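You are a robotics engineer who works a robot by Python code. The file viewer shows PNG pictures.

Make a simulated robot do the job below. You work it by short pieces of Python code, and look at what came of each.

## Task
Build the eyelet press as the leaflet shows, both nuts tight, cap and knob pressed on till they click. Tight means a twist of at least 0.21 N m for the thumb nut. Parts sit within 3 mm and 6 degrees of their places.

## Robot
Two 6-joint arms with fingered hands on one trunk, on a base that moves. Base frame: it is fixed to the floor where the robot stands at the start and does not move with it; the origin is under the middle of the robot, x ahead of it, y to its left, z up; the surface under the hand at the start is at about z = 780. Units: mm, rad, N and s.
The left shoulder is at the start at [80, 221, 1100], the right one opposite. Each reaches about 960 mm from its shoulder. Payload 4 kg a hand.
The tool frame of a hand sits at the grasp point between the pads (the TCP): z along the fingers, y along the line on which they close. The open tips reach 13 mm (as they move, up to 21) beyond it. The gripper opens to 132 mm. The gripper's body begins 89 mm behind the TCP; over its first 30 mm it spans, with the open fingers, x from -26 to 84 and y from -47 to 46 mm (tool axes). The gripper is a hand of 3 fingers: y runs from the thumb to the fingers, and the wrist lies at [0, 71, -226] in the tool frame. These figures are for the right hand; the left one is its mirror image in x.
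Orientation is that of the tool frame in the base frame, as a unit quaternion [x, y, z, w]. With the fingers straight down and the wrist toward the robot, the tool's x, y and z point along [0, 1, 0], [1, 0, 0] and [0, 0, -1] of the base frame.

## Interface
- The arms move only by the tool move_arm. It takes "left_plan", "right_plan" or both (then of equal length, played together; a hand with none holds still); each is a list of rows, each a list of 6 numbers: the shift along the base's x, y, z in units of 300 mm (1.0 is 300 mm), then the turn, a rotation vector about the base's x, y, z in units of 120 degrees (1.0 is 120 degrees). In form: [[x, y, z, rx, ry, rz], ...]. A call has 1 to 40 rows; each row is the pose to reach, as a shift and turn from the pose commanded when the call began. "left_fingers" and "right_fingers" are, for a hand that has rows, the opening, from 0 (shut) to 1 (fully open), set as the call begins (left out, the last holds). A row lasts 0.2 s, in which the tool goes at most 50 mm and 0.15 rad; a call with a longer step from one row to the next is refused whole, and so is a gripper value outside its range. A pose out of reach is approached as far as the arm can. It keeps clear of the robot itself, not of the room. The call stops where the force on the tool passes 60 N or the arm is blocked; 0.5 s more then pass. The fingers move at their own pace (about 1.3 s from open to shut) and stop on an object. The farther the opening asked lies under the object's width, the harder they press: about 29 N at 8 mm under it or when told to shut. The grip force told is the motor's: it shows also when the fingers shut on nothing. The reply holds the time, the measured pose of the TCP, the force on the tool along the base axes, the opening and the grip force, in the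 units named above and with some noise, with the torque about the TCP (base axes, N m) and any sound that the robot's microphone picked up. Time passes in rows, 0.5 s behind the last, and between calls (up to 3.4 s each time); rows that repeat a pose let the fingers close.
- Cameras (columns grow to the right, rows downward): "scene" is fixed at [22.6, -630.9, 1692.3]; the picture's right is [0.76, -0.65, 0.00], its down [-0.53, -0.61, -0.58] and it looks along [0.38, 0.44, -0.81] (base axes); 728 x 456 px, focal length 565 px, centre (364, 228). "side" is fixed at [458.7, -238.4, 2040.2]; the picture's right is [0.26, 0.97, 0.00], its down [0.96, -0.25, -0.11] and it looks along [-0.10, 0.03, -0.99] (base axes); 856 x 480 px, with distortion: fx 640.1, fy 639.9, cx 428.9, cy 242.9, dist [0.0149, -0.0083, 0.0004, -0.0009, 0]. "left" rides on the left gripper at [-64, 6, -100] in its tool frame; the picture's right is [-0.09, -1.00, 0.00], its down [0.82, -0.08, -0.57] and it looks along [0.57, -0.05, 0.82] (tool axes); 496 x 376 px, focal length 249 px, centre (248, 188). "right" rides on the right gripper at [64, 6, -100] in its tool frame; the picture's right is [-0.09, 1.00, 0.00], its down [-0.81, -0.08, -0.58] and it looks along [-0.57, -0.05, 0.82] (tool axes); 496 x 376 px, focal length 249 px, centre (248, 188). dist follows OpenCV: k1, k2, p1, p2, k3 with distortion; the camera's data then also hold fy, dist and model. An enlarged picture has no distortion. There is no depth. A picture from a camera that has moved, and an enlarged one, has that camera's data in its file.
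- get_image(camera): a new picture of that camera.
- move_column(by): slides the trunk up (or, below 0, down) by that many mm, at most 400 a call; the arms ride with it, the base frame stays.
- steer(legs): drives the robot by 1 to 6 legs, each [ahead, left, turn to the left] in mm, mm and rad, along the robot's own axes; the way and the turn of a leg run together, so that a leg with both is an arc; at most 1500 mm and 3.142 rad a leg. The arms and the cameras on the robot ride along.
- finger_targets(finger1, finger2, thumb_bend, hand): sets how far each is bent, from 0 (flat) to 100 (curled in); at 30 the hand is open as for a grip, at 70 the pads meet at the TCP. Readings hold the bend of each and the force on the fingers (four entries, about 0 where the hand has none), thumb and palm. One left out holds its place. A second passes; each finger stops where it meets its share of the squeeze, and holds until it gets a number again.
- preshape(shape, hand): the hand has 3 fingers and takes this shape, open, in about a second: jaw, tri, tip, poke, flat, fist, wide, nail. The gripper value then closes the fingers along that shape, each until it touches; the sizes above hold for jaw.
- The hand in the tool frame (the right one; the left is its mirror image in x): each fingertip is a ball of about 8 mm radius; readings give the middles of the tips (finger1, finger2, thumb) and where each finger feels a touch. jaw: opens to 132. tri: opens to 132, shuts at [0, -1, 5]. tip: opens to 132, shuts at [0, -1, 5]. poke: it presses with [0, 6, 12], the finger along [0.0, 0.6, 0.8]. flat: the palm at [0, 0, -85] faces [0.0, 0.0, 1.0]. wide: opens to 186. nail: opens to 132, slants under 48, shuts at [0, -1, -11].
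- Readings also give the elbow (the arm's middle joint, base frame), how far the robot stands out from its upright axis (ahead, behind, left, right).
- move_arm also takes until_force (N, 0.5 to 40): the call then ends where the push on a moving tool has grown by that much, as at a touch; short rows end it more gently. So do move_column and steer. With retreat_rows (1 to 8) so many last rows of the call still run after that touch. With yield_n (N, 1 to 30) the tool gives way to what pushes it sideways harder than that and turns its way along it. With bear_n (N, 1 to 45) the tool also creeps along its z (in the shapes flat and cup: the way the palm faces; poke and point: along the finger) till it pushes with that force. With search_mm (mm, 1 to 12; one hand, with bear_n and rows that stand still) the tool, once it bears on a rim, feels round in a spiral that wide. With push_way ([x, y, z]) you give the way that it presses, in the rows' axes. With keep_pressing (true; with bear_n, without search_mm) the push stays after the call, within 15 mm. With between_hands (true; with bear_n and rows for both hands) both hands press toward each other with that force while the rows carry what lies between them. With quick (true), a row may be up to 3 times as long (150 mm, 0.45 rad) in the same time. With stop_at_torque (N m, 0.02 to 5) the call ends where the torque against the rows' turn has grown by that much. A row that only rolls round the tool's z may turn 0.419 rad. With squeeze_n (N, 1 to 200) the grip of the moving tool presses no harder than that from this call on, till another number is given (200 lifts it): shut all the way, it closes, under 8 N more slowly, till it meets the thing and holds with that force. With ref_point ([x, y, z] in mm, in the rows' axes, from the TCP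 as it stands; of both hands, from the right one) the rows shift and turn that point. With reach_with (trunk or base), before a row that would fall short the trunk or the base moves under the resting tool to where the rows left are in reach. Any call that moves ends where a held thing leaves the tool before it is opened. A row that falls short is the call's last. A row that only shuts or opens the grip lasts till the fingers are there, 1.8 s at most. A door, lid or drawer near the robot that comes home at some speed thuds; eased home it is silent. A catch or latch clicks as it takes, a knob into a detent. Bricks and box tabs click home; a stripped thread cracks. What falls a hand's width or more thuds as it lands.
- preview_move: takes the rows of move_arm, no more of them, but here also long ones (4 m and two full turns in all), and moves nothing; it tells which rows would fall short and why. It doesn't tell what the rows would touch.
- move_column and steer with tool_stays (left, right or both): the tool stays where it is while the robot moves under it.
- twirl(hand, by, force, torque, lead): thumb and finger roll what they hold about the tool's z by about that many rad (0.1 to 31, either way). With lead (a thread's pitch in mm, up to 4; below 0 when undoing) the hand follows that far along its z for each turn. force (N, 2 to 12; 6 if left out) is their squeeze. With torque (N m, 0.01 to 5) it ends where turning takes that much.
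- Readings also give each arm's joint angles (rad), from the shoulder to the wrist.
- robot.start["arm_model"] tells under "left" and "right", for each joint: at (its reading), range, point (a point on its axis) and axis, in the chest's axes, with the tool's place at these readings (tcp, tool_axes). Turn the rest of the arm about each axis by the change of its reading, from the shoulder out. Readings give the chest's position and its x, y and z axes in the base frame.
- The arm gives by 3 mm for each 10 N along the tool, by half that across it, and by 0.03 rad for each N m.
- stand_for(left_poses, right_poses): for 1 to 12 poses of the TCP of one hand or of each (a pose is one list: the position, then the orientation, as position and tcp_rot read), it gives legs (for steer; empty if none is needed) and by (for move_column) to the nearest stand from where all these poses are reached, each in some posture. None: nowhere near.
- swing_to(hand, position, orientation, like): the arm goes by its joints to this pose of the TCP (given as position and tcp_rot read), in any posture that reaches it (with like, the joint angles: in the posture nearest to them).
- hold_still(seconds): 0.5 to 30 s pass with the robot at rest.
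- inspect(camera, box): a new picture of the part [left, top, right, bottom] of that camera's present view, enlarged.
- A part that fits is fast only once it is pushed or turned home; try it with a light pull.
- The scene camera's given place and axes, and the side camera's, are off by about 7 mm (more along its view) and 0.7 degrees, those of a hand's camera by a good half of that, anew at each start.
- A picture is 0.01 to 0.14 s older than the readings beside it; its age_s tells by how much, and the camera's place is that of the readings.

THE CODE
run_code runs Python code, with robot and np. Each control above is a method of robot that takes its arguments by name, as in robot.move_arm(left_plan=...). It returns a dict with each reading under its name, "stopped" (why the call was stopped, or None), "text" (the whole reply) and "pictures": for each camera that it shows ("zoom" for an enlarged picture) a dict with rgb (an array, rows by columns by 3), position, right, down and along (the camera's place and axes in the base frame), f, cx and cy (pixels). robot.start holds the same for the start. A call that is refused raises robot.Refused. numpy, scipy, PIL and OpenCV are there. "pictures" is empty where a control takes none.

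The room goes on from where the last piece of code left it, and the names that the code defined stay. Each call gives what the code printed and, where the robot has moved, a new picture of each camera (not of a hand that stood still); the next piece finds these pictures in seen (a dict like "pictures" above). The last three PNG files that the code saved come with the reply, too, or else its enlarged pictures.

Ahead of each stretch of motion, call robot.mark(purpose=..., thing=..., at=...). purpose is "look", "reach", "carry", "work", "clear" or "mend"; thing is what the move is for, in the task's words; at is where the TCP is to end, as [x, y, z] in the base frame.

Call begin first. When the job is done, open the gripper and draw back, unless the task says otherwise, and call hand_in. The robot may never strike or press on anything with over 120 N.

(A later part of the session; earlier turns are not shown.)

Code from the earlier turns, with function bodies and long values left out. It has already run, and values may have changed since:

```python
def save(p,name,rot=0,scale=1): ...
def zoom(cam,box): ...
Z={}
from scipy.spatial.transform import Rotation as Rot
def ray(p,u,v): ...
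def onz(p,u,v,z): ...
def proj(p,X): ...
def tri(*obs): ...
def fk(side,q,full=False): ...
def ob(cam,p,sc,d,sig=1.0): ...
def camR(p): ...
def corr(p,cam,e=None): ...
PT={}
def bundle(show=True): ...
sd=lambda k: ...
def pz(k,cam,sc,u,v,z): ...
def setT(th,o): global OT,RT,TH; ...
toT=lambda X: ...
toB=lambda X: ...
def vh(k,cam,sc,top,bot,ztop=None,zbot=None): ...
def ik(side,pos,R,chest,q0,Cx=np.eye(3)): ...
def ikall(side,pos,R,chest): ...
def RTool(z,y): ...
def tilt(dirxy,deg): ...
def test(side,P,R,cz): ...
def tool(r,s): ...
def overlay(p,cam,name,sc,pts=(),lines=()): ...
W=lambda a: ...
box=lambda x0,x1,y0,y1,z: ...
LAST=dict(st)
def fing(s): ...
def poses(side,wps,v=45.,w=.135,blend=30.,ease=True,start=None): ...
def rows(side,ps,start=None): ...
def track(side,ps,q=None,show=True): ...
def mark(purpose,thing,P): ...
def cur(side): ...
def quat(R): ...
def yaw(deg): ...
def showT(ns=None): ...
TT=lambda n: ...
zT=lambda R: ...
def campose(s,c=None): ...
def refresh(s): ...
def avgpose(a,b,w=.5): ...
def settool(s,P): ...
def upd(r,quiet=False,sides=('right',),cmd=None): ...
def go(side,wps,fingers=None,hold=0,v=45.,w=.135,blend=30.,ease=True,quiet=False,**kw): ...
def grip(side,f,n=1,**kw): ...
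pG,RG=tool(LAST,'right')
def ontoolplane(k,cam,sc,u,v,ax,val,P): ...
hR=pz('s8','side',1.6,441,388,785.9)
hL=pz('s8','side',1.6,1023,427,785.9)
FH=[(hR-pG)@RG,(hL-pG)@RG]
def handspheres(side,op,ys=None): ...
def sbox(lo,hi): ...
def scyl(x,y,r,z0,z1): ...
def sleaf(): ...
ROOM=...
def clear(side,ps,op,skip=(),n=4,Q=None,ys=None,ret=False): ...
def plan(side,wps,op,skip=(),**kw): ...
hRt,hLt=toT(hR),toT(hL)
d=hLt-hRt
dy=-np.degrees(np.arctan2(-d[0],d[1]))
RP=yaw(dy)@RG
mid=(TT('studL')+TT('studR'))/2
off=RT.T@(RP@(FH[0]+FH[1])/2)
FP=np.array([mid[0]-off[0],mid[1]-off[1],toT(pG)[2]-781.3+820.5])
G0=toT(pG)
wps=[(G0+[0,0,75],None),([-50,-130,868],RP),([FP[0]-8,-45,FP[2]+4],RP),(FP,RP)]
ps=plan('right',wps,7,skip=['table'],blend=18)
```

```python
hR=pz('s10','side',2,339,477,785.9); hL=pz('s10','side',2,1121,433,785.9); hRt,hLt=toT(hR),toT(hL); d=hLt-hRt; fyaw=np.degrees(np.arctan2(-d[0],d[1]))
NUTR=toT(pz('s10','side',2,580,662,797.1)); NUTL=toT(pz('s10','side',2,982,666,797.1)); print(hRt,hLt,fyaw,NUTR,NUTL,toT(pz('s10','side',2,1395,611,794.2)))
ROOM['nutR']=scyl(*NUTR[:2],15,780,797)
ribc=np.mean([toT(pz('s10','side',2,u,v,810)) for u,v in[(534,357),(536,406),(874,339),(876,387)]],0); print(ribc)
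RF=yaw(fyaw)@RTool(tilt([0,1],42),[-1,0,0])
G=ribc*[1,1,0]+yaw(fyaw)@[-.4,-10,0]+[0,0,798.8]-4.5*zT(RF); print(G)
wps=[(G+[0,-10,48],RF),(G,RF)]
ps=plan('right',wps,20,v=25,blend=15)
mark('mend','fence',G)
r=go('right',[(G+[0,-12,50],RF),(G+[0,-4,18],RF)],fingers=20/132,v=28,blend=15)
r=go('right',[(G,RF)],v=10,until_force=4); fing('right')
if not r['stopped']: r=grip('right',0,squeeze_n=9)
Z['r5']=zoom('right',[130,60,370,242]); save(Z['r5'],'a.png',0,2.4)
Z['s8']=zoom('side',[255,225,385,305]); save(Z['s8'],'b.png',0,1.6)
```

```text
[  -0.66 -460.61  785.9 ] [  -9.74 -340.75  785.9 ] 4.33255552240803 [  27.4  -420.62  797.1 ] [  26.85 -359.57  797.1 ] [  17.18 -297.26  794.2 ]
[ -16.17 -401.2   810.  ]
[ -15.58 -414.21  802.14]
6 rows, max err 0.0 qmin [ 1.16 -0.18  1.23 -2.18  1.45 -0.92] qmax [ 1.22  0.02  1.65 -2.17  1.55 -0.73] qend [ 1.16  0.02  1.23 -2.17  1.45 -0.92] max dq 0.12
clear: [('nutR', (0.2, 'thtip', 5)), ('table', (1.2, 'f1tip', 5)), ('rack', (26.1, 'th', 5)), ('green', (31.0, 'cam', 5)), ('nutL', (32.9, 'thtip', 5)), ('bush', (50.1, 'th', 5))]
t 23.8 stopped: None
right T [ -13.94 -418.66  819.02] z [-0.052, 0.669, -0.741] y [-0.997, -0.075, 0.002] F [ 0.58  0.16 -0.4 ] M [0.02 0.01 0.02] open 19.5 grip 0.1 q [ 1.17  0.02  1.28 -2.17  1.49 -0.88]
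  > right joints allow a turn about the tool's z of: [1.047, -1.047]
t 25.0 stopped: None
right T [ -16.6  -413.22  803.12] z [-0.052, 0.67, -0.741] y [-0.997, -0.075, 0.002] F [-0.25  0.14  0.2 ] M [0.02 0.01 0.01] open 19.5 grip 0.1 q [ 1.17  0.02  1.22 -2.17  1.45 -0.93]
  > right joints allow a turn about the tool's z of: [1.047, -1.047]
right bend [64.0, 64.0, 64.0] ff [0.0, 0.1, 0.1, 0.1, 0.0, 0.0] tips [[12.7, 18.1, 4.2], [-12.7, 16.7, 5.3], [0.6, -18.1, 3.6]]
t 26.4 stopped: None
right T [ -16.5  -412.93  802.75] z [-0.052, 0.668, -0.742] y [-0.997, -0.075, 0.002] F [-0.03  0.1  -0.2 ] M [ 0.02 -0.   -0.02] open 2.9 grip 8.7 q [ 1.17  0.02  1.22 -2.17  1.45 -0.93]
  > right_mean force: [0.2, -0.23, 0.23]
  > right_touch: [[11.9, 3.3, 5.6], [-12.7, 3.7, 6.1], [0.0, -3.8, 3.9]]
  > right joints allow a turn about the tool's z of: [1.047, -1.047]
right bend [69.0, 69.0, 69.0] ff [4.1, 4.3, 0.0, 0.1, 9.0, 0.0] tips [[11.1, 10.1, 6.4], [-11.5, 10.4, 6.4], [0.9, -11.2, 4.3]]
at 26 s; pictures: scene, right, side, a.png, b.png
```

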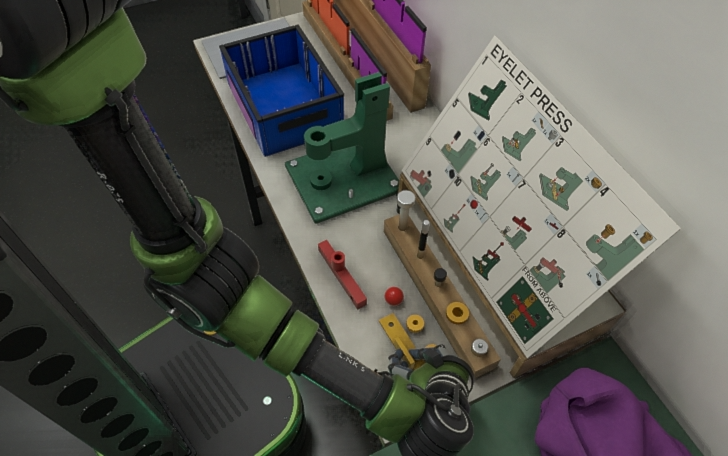

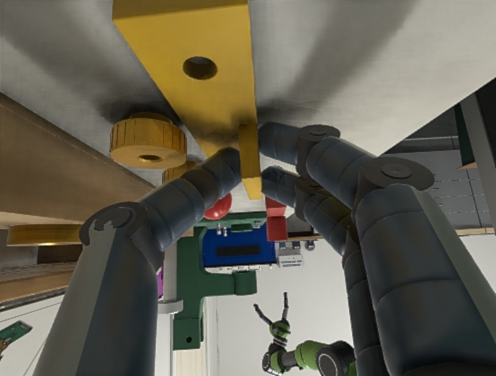

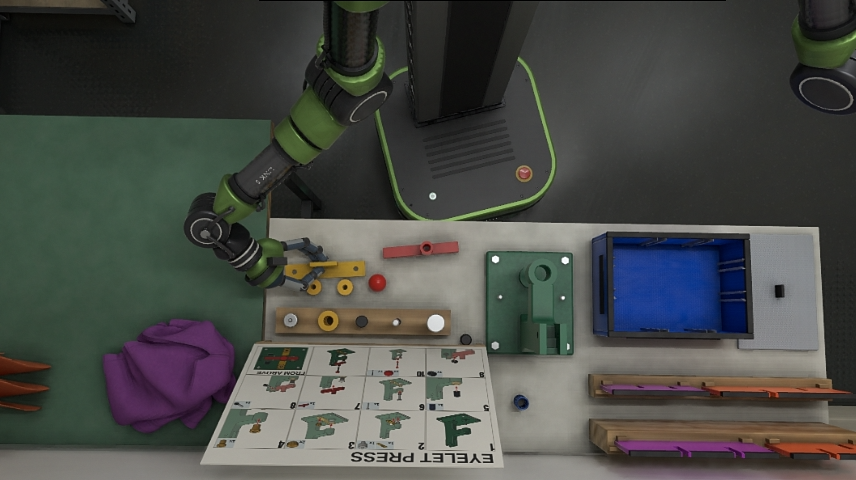

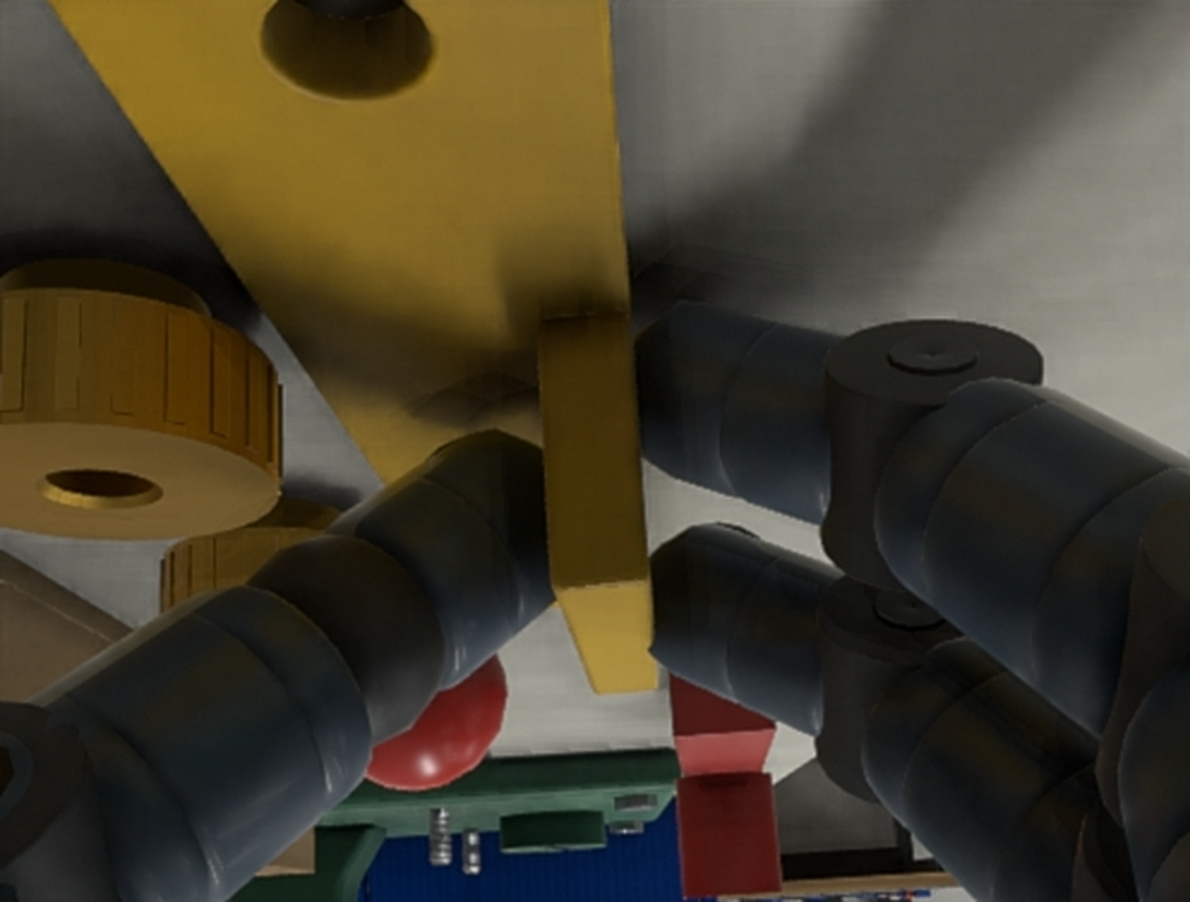

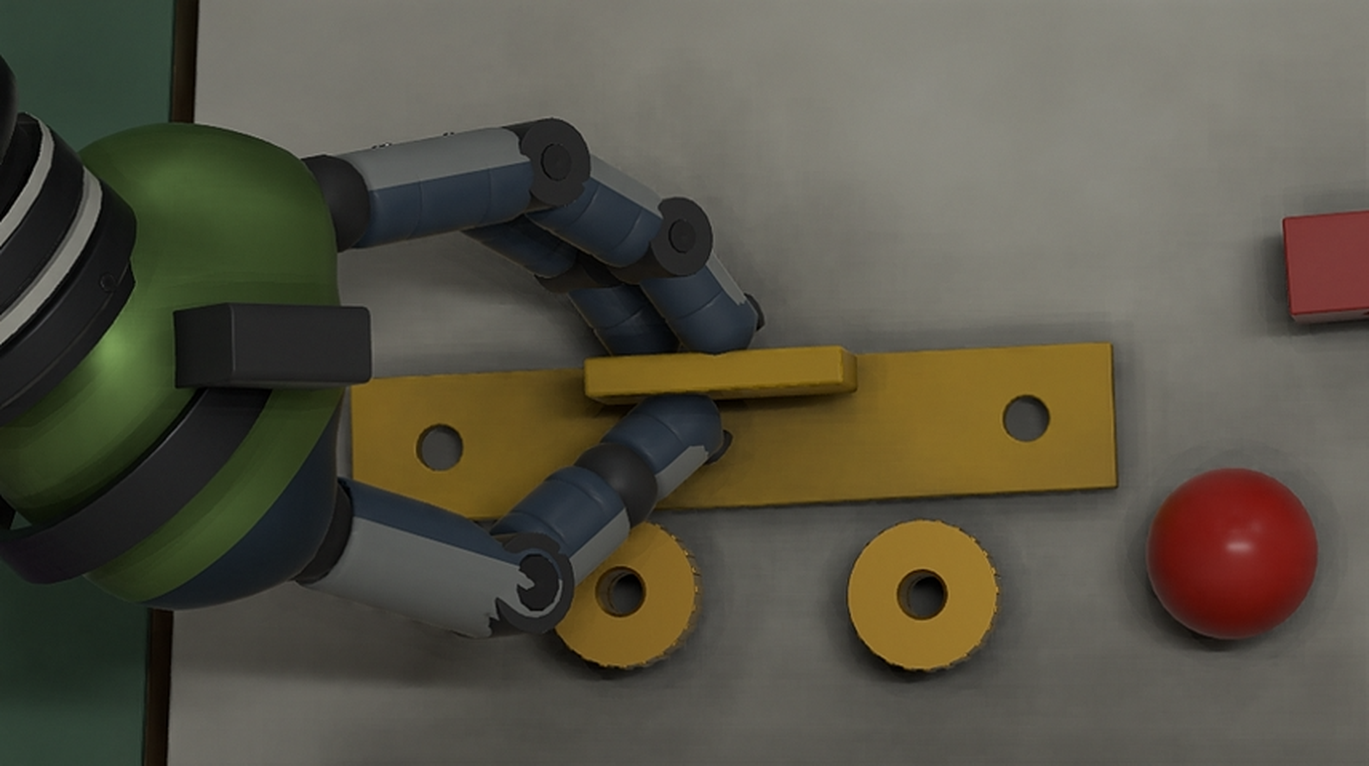

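```python
pG,RG=tool(LAST,'right'); G0=toT(pG)
hR=pz('s8','side',1.6,440,447,785.9); hL=pz('s8','side',1.6,1026,418,785.9); FH=[(hR-pG)@RG,(hL-pG)@RG]; print(toT(hR),toT(hL),FH)
mark('carry','fence',FP-[0,0,24])
r=go('right',[(G0+[-4,0,10],None)],v=5,hold=3); fing('right')
Z['r8']=zoom('right',[130,60,370,242]); save(Z['r8'],'a.png',0,2.4)
```

```text
[  -2.01 -460.68  785.9 ] [ -10.27 -340.88  785.9 ] [array([ 46.85, -10.56, -19.86]), array([-42.27, -11.34,  60.62])]
t 27.9 stopped: None
right T [ -21.07 -412.85  812.38] z [-0.052, 0.669, -0.742] y [-0.997, -0.074, 0.003] F [-0.54  0.47 -3.  ] M [-0.01  0.03  0.01] open 2.6 grip 9.0 q [ 1.18  0.01  1.28 -2.17  1.48 -0.9 ]
  > right_mean force: [-0.23, -0.17, -3.05]
  > right_touch: [[11.5, 4.8, 6.1], [-11.4, 2.7, 6.4], [0.1, -3.3, 3.6]]
  > right joints allow a turn about the tool's z of: [1.047, -1.047]
right bend [69.0, 69.0, 69.0] ff [4.7, 3.8, 0.1, 0.1, 8.5, 0.0] tips [[11.1, 10.1, 6.4], [-11.9, 9.9, 6.0], [0.9, -11.2, 4.3]]
at 28 s; pictures: scene, right, side, a.png
```

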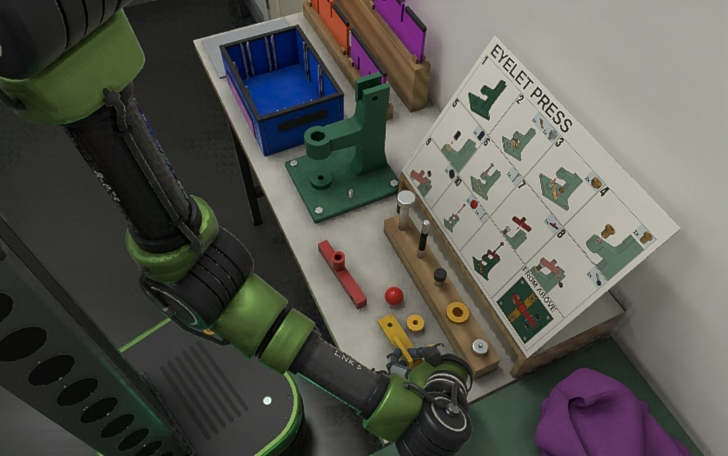

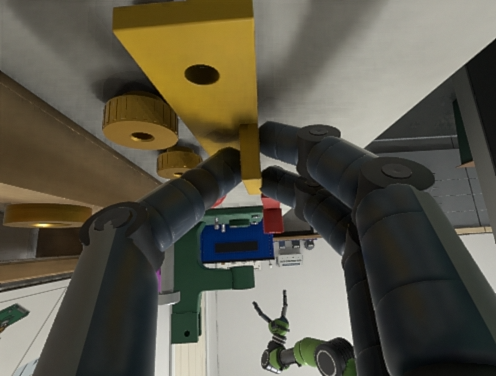

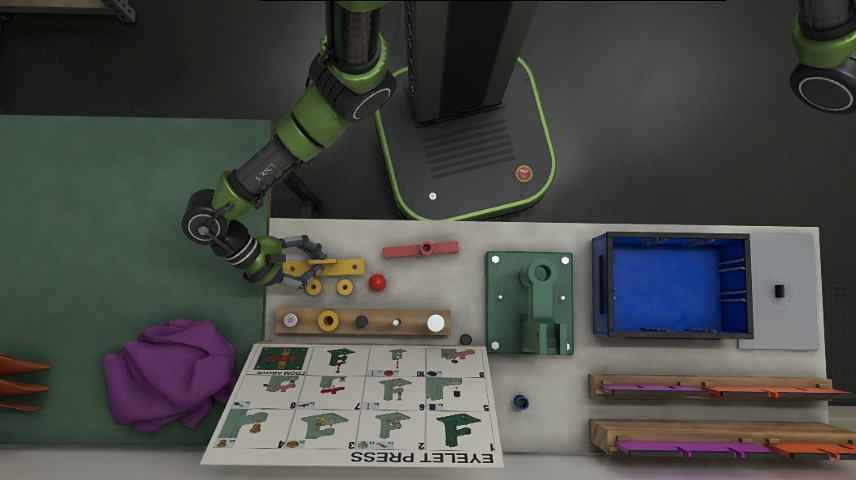

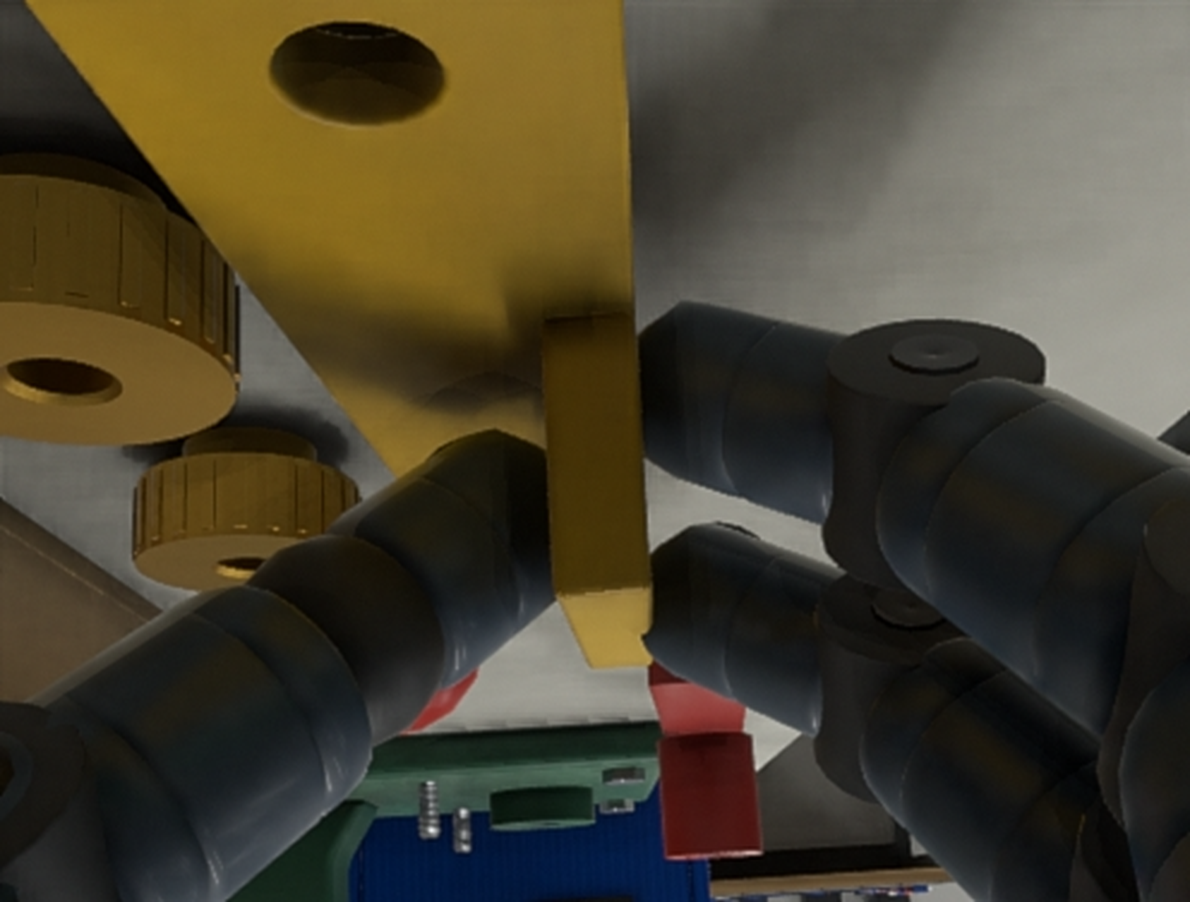

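```python
Z['r9']=zoom('right',[130,60,370,242]); save(Z['r9'],'a.png',0,2.4)
Z['s11']=zoom('side',[255,225,385,305]); save(Z['s11'],'b.png',0,1.6)
Z['c6']=zoom('scene',[360,300,480,410]); save(Z['c6'],'c.png',0,1.8)
```

```text
at 28 s; pictures: a.png, b.png, c.png
```

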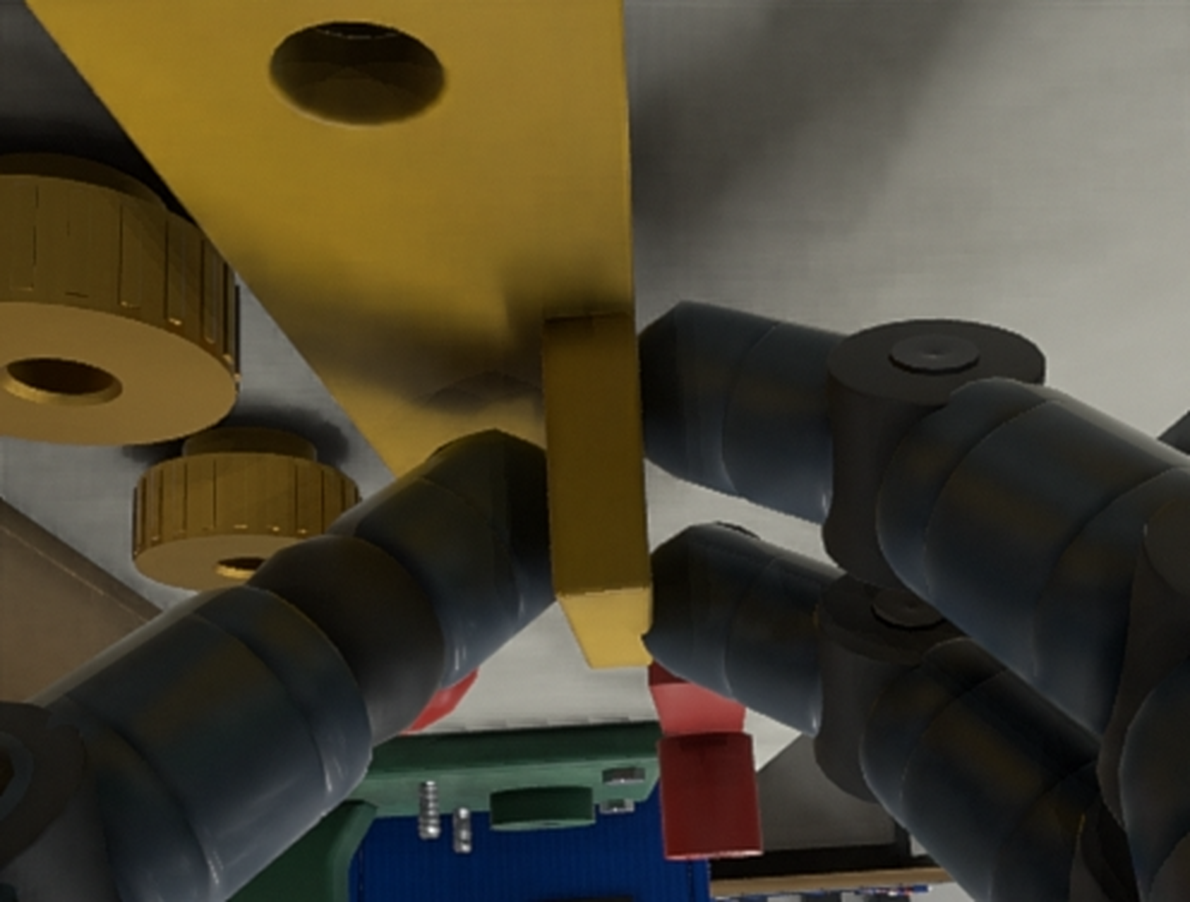

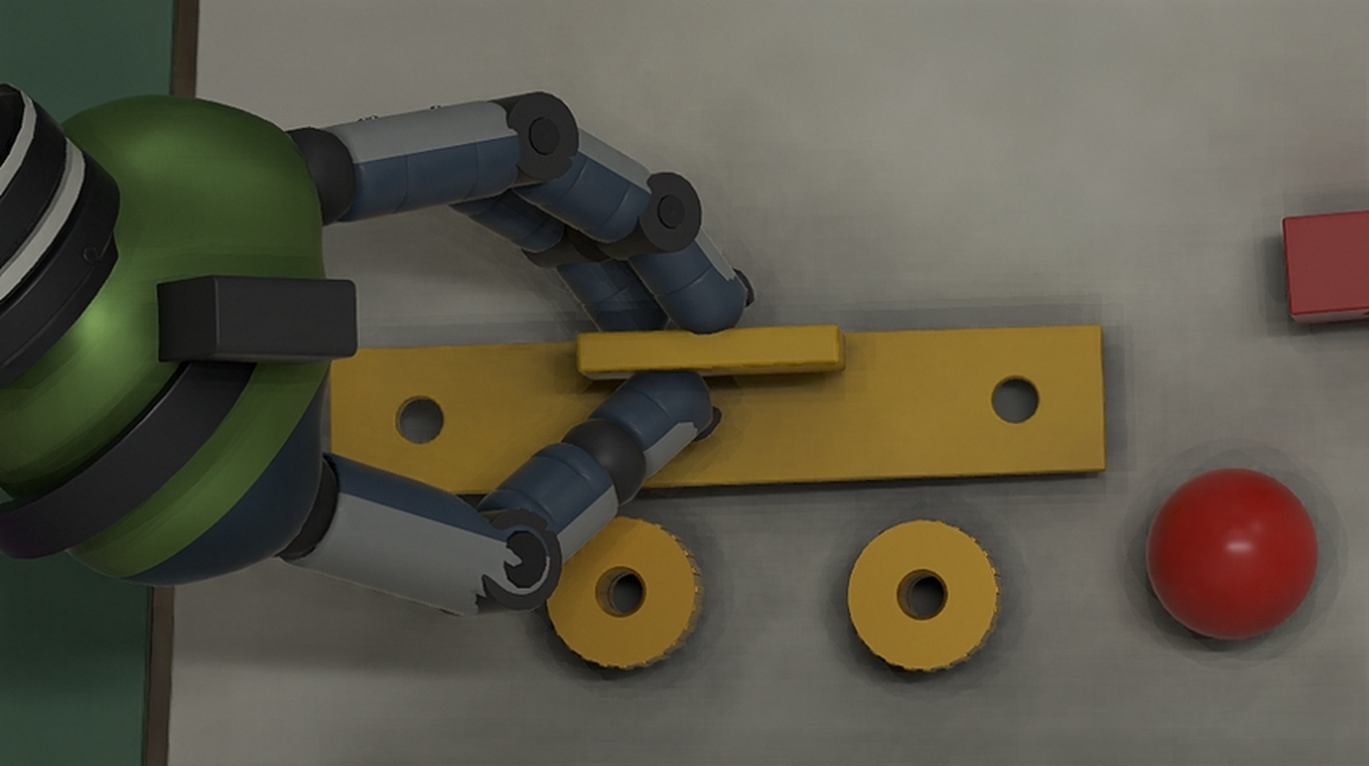

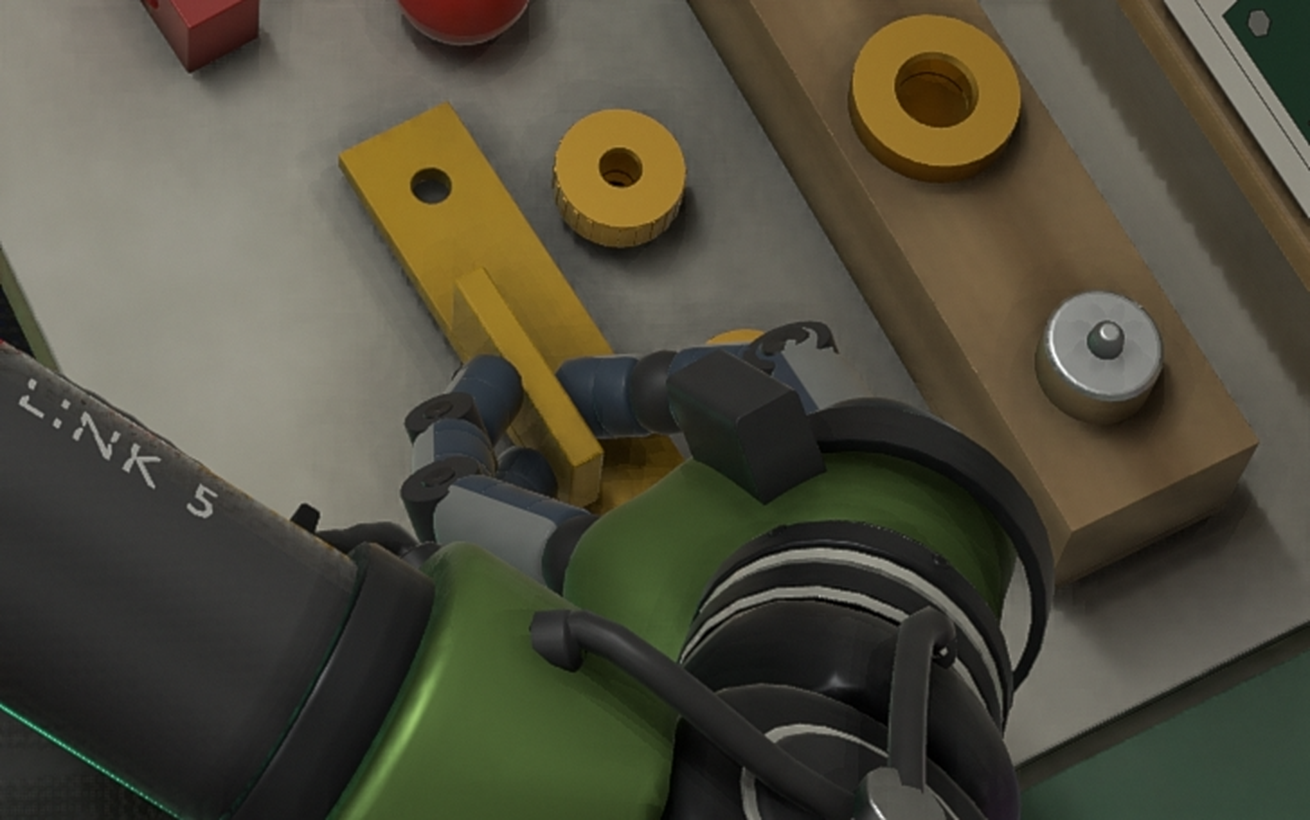

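```python
def T3(*a):
    X,e=tri(*[(corr(Z[k],cam),(u+.5)/sc-.5,(v+.5)/sc-.5) for k,cam,sc,u,v in a]); return toT(X),e
print(T3(('s11','side',1.6,1015,399),('c6','scene',1.8,432,185)))
print(T3(('s11','side',1.6,1101,325),('c6','scene',1.8,339,157)))
print(T3(('s11','side',1.6,1105,470),('c6','scene',1.8,448,102)))
print(T3(('s11','side',1.6,420,420),('r9','right',2.4,358,73)))
print('before',T3(('s8','side',1.6,440,447),('r5','right',2.4,348,43)))
print('ribR',T3(('s11','side',1.6,578,335),('r9','right',2.4,647,586),('c6','scene',1.8,578,464)))
print('ribL',T3(('s11','side',1.6,838,367),('r9','right',2.4,591,667),('c6','scene',1.8,484,267)))
print('nut',T3(('s11','side',1.6,922,594),('c6','scene',1.8,621,167)))
```

```text
(array([ -13.61, -342.78,  791.23]), array([0.19, 0.19]))
(array([ -29.41, -325.94,  788.05]), array([0.14, 0.14]))
(array([   0.29, -324.16,  788.5 ]), array([0.06, 0.06]))
(array([  -6.55, -462.15,  799.82]), array([0.05, 0.05]))
before (array([  -1.21, -460.45,  787.69]), array([0.71, 0.71]))
ribR (array([ -22.59, -427.1 ,  821.29]), array([0.3 , 0.25, 0.52]))
ribL (array([ -18.34, -375.73,  817.26]), array([0.66, 0.46, 0.41]))
nut (array([  26.77, -359.69,  797.62]), array([0.2, 0.2]))
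at 28 s; pictures: none, as the robot has not moved
```

```python
pG,RG=tool(LAST,'right'); G0=toT(pG)
hR=toB([-6.55,-462.15,799.2]); hL=toB([-13.6,-342.8,790.2]); FH=[(hR-pG)@RG,(hL-pG)@RG]
def align(a,b):
    a=a/np.linalg.norm(a);b=b/np.linalg.norm(b);c=np.cross(a,b);s=np.linalg.norm(c)
    return Rot.from_rotvec(c/max(s,1e-12)*np.arctan2(s,a@b)).as_matrix()
RP=align(hL-hR,PT['studL']-PT['studR'])@RG
off=RT.T@(RP@(FH[0]+FH[1])/2); mid=(TT('studL')+TT('studR'))/2
FP=mid-off+[0,0,5+3.5]; print(FP,off)
wps=[(G0+[4,4,36],RP),([14,-200,FP[2]+6],RP),([FP[0]-3,-70,FP[2]+3],RP),(FP+[0,-14,1],RP)]
ps=plan('right',wps,7,v=20,w=.04,blend=14)
print([ (toT(p+R@FH[1]).round()).tolist() for p,R in ps][:8])
r=go('right',wps,v=20,w=.04,blend=14,hold=2); fing('right')
Z['r6']=zoom('right',[110,20,400,240]); Z['r6']['grp']='r6'; save(Z['r6'],'a.png',0,3)
Z['s9']=zoom('side',[450,245,590,345]); save(Z['s9'],'b.png',0,2)
Z['c5']=zoom('scene',[285,130,405,225]); save(Z['c5'],'c.png',0,2)
```

```text
[ 29.06 -11.51 842.04] [ 11.02  11.52 -16.97]
23 rows, max err 0.0 qmin [-0.1  -0.29  1.3  -2.41  0.47 -0.87] qmax [ 1.18 -0.    1.63 -2.09  1.52  0.14] qend [-0.1  -0.22  1.56 -2.41  0.47  0.14] max dq 0.09
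clear: [('ram', (3.3, 'th', 15)), ('head', (15.4, 'f2', 22)), ('col', (15.4, 'th', 22)), ('boss', (16.1, 'f1tip', 22)), ('table', (18.3, 'f1tip', 0)), ('knob', (18.4, 'f1tip', 8))]
[[-12.0, -342.0, 798.0], [-9.0, -340.0, 814.0], [-5.0, -332.0, 830.0], [-2.0, -312.0, 831.0], [1.0, -293.0, 831.0], [4.0, -273.0, 831.0], [7.0, -253.0, 831.0], [10.0, -233.0, 831.0]]
t 32.2 stopped: stopped in row 20 (right hand): the held thing left the tool; the commanded pose is now the measured one
right T [  23.67 -114.84  845.85] z [-0.007, 0.725, -0.689] y [-1.0, -0.015, -0.005] F [ 0.61 -0.35 -0.2 ] M [ 0.07 -0.03  0.01] open 0.9 grip 9.3 q [ 0.24 -0.29  1.62 -2.15  0.71 -0.26]
  > right joints allow a turn about the tool's z of: [0.698, -2.269]
  > stopped in row 20 (right hand): the held thing left the tool; the commanded pose is now the measured one
right bend [72.0, 72.0, 74.0] ff [0.1, 0.0, 0.0, 0.0, 0.1, 0.0] tips [[12.1, 4.1, 3.9], [-11.7, 3.1, 2.7], [-0.2, -4.5, 2.7]]
at 32 s; pictures: scene, right, side, a.png, b.png, c.png
```

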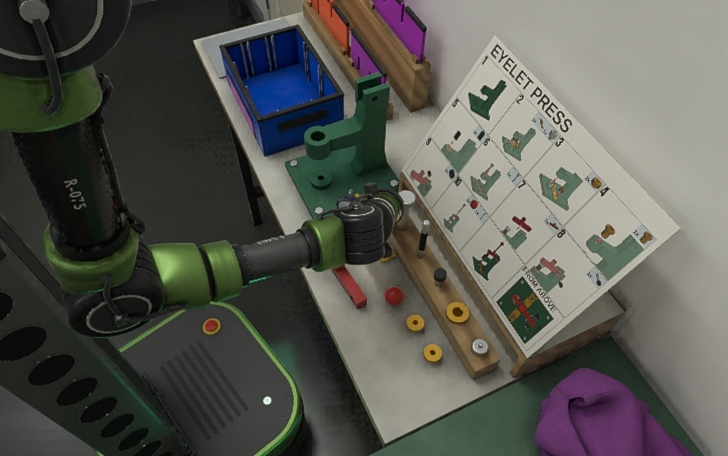

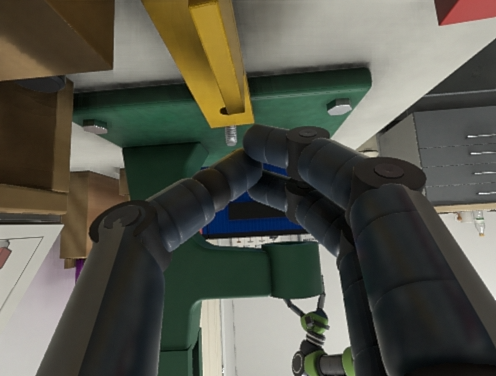

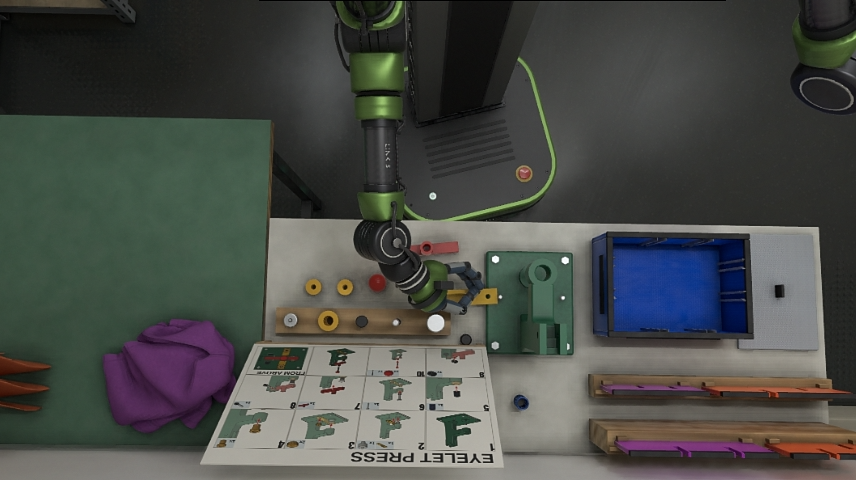

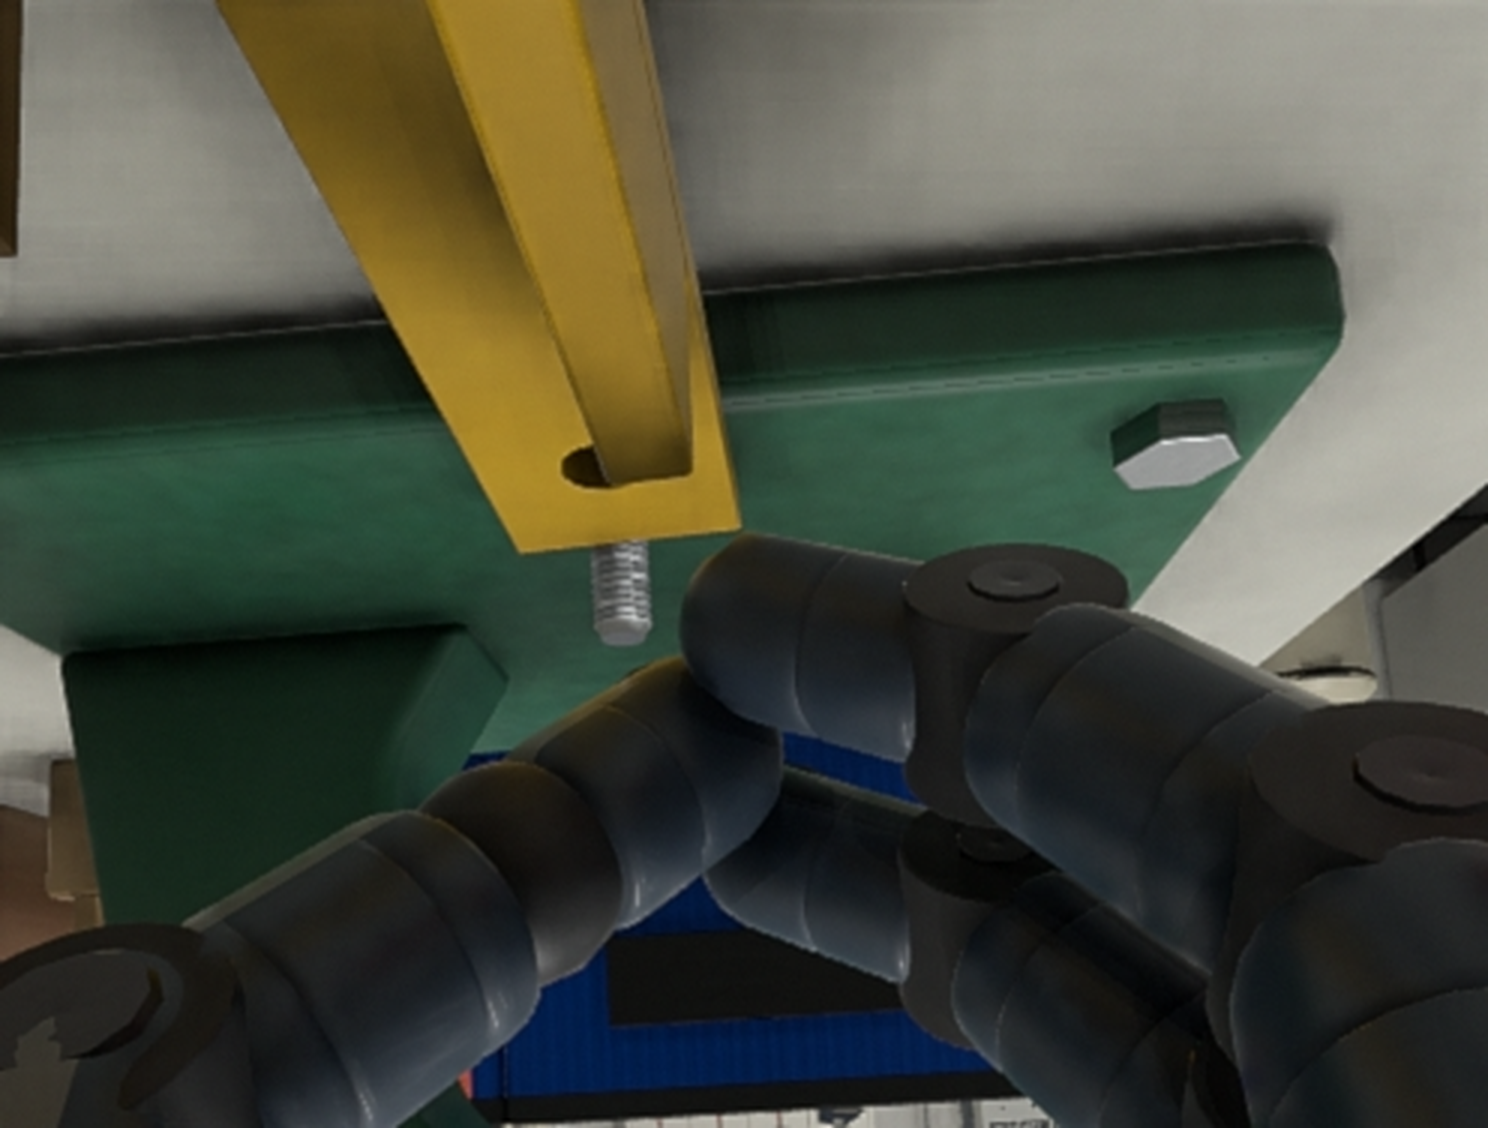

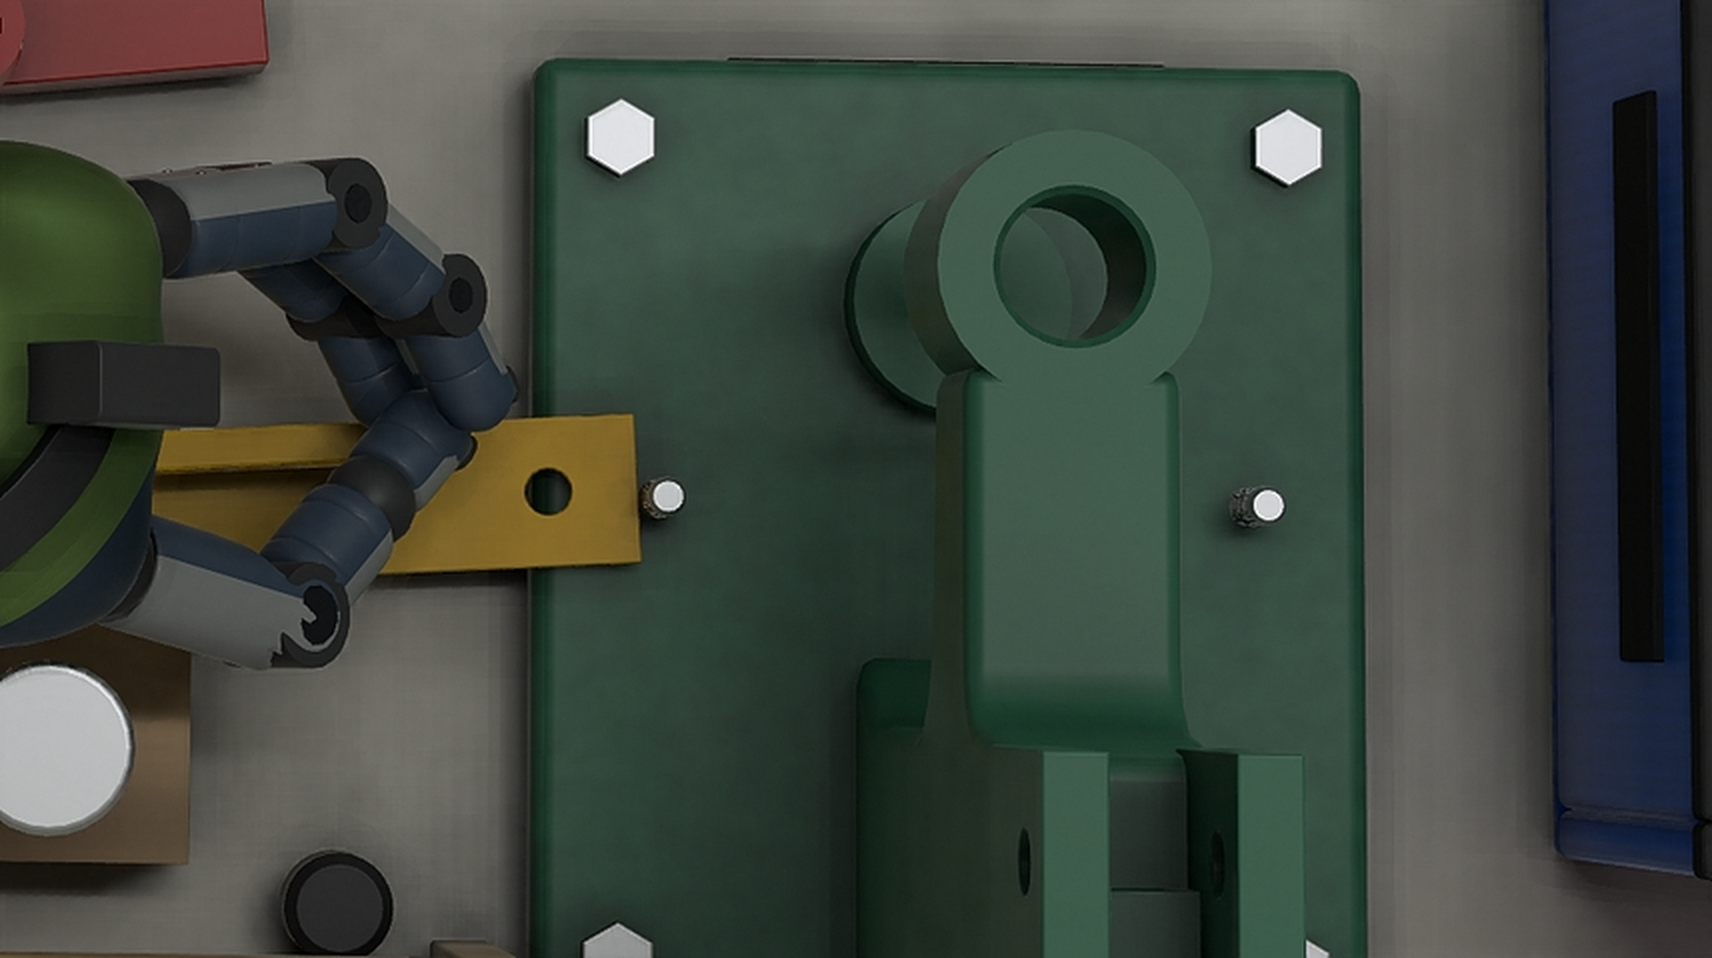

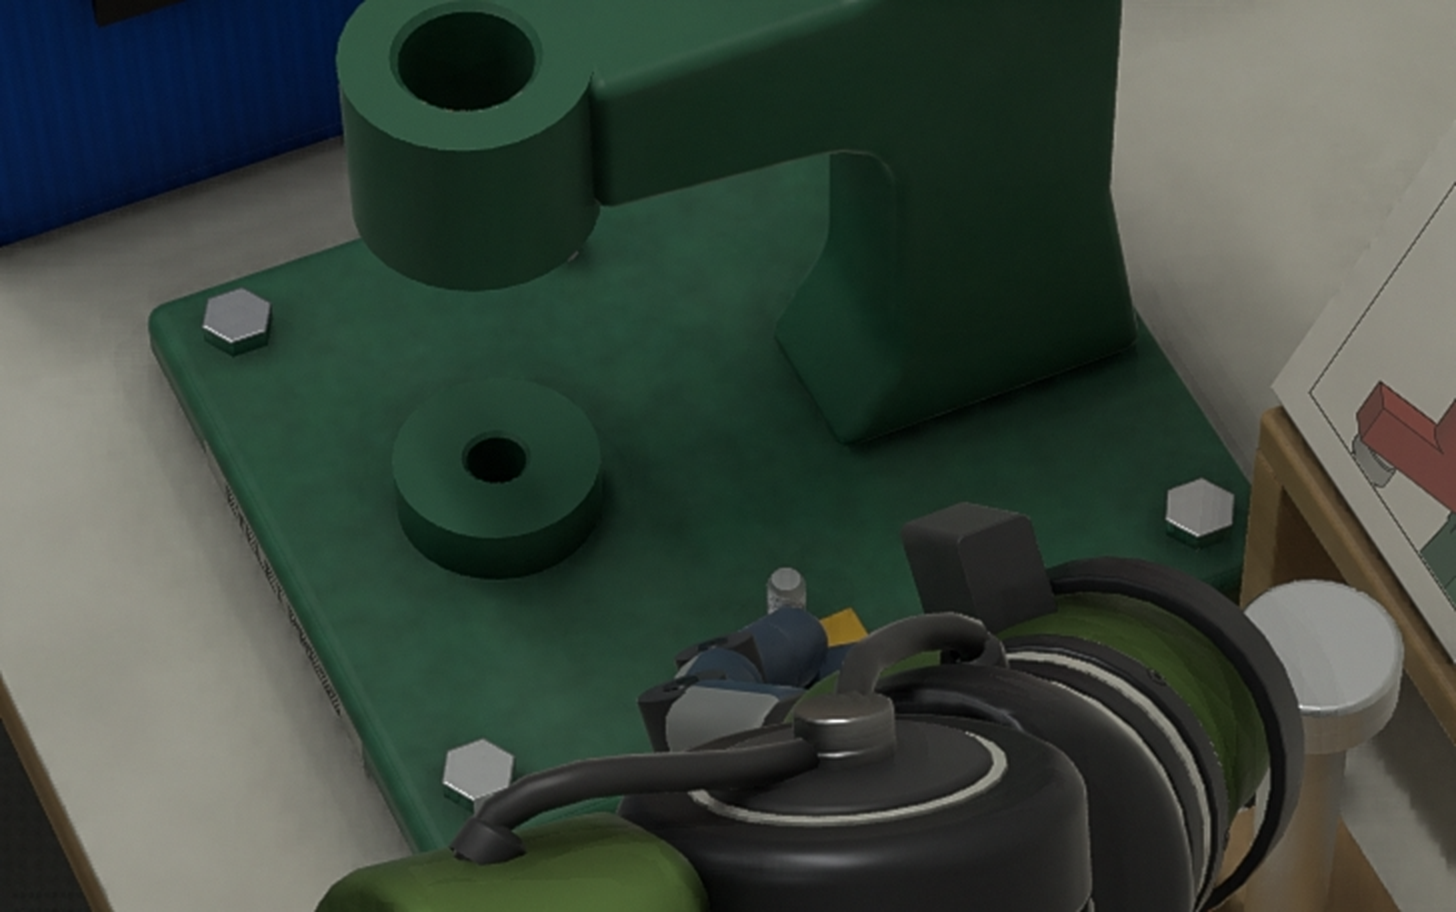

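```python
print(T3(('s9','side',2,633,415),('r6','right',3,740,527)),T3(('s9','side',2,641,561),('r6','right',3,520,553)))
print('stud',T3(('s9','side',2,668,496),('r6','right',3,623,632)),TT('studR'),'bolt',T3(('s9','side',2,621,137),('r6','right',3,1176,463)),TT('boltFR'))
Z['s12']=zoom('side',[400,255,520,345]); save(Z['s12'],'a.png',0,2)
Z['r10']=zoom('right',[0,0,330,150]); Z['r10']['grp']='r6'; save(Z['r10'],'b.png',0,3)
Z['c7']=zoom('scene',[340,190,460,290]); save(Z['c7'],'c.png',0,1.8)
```

```text
(array([ 23.19, -65.56, 804.07]), array([0.58, 0.58])) (array([ 52.81, -63.74, 804.51]), array([0.29, 0.29]))
stud (array([ 39.88, -59.69, 815.29]), array([0.35, 0.35])) [ 40.19 -59.96 816.57] bolt (array([-33.25, -68.3 , 801.35]), array([0.58, 0.58])) [-32.83 -68.37 801.69]
at 32 s; pictures: a.png, b.png, c.png
```

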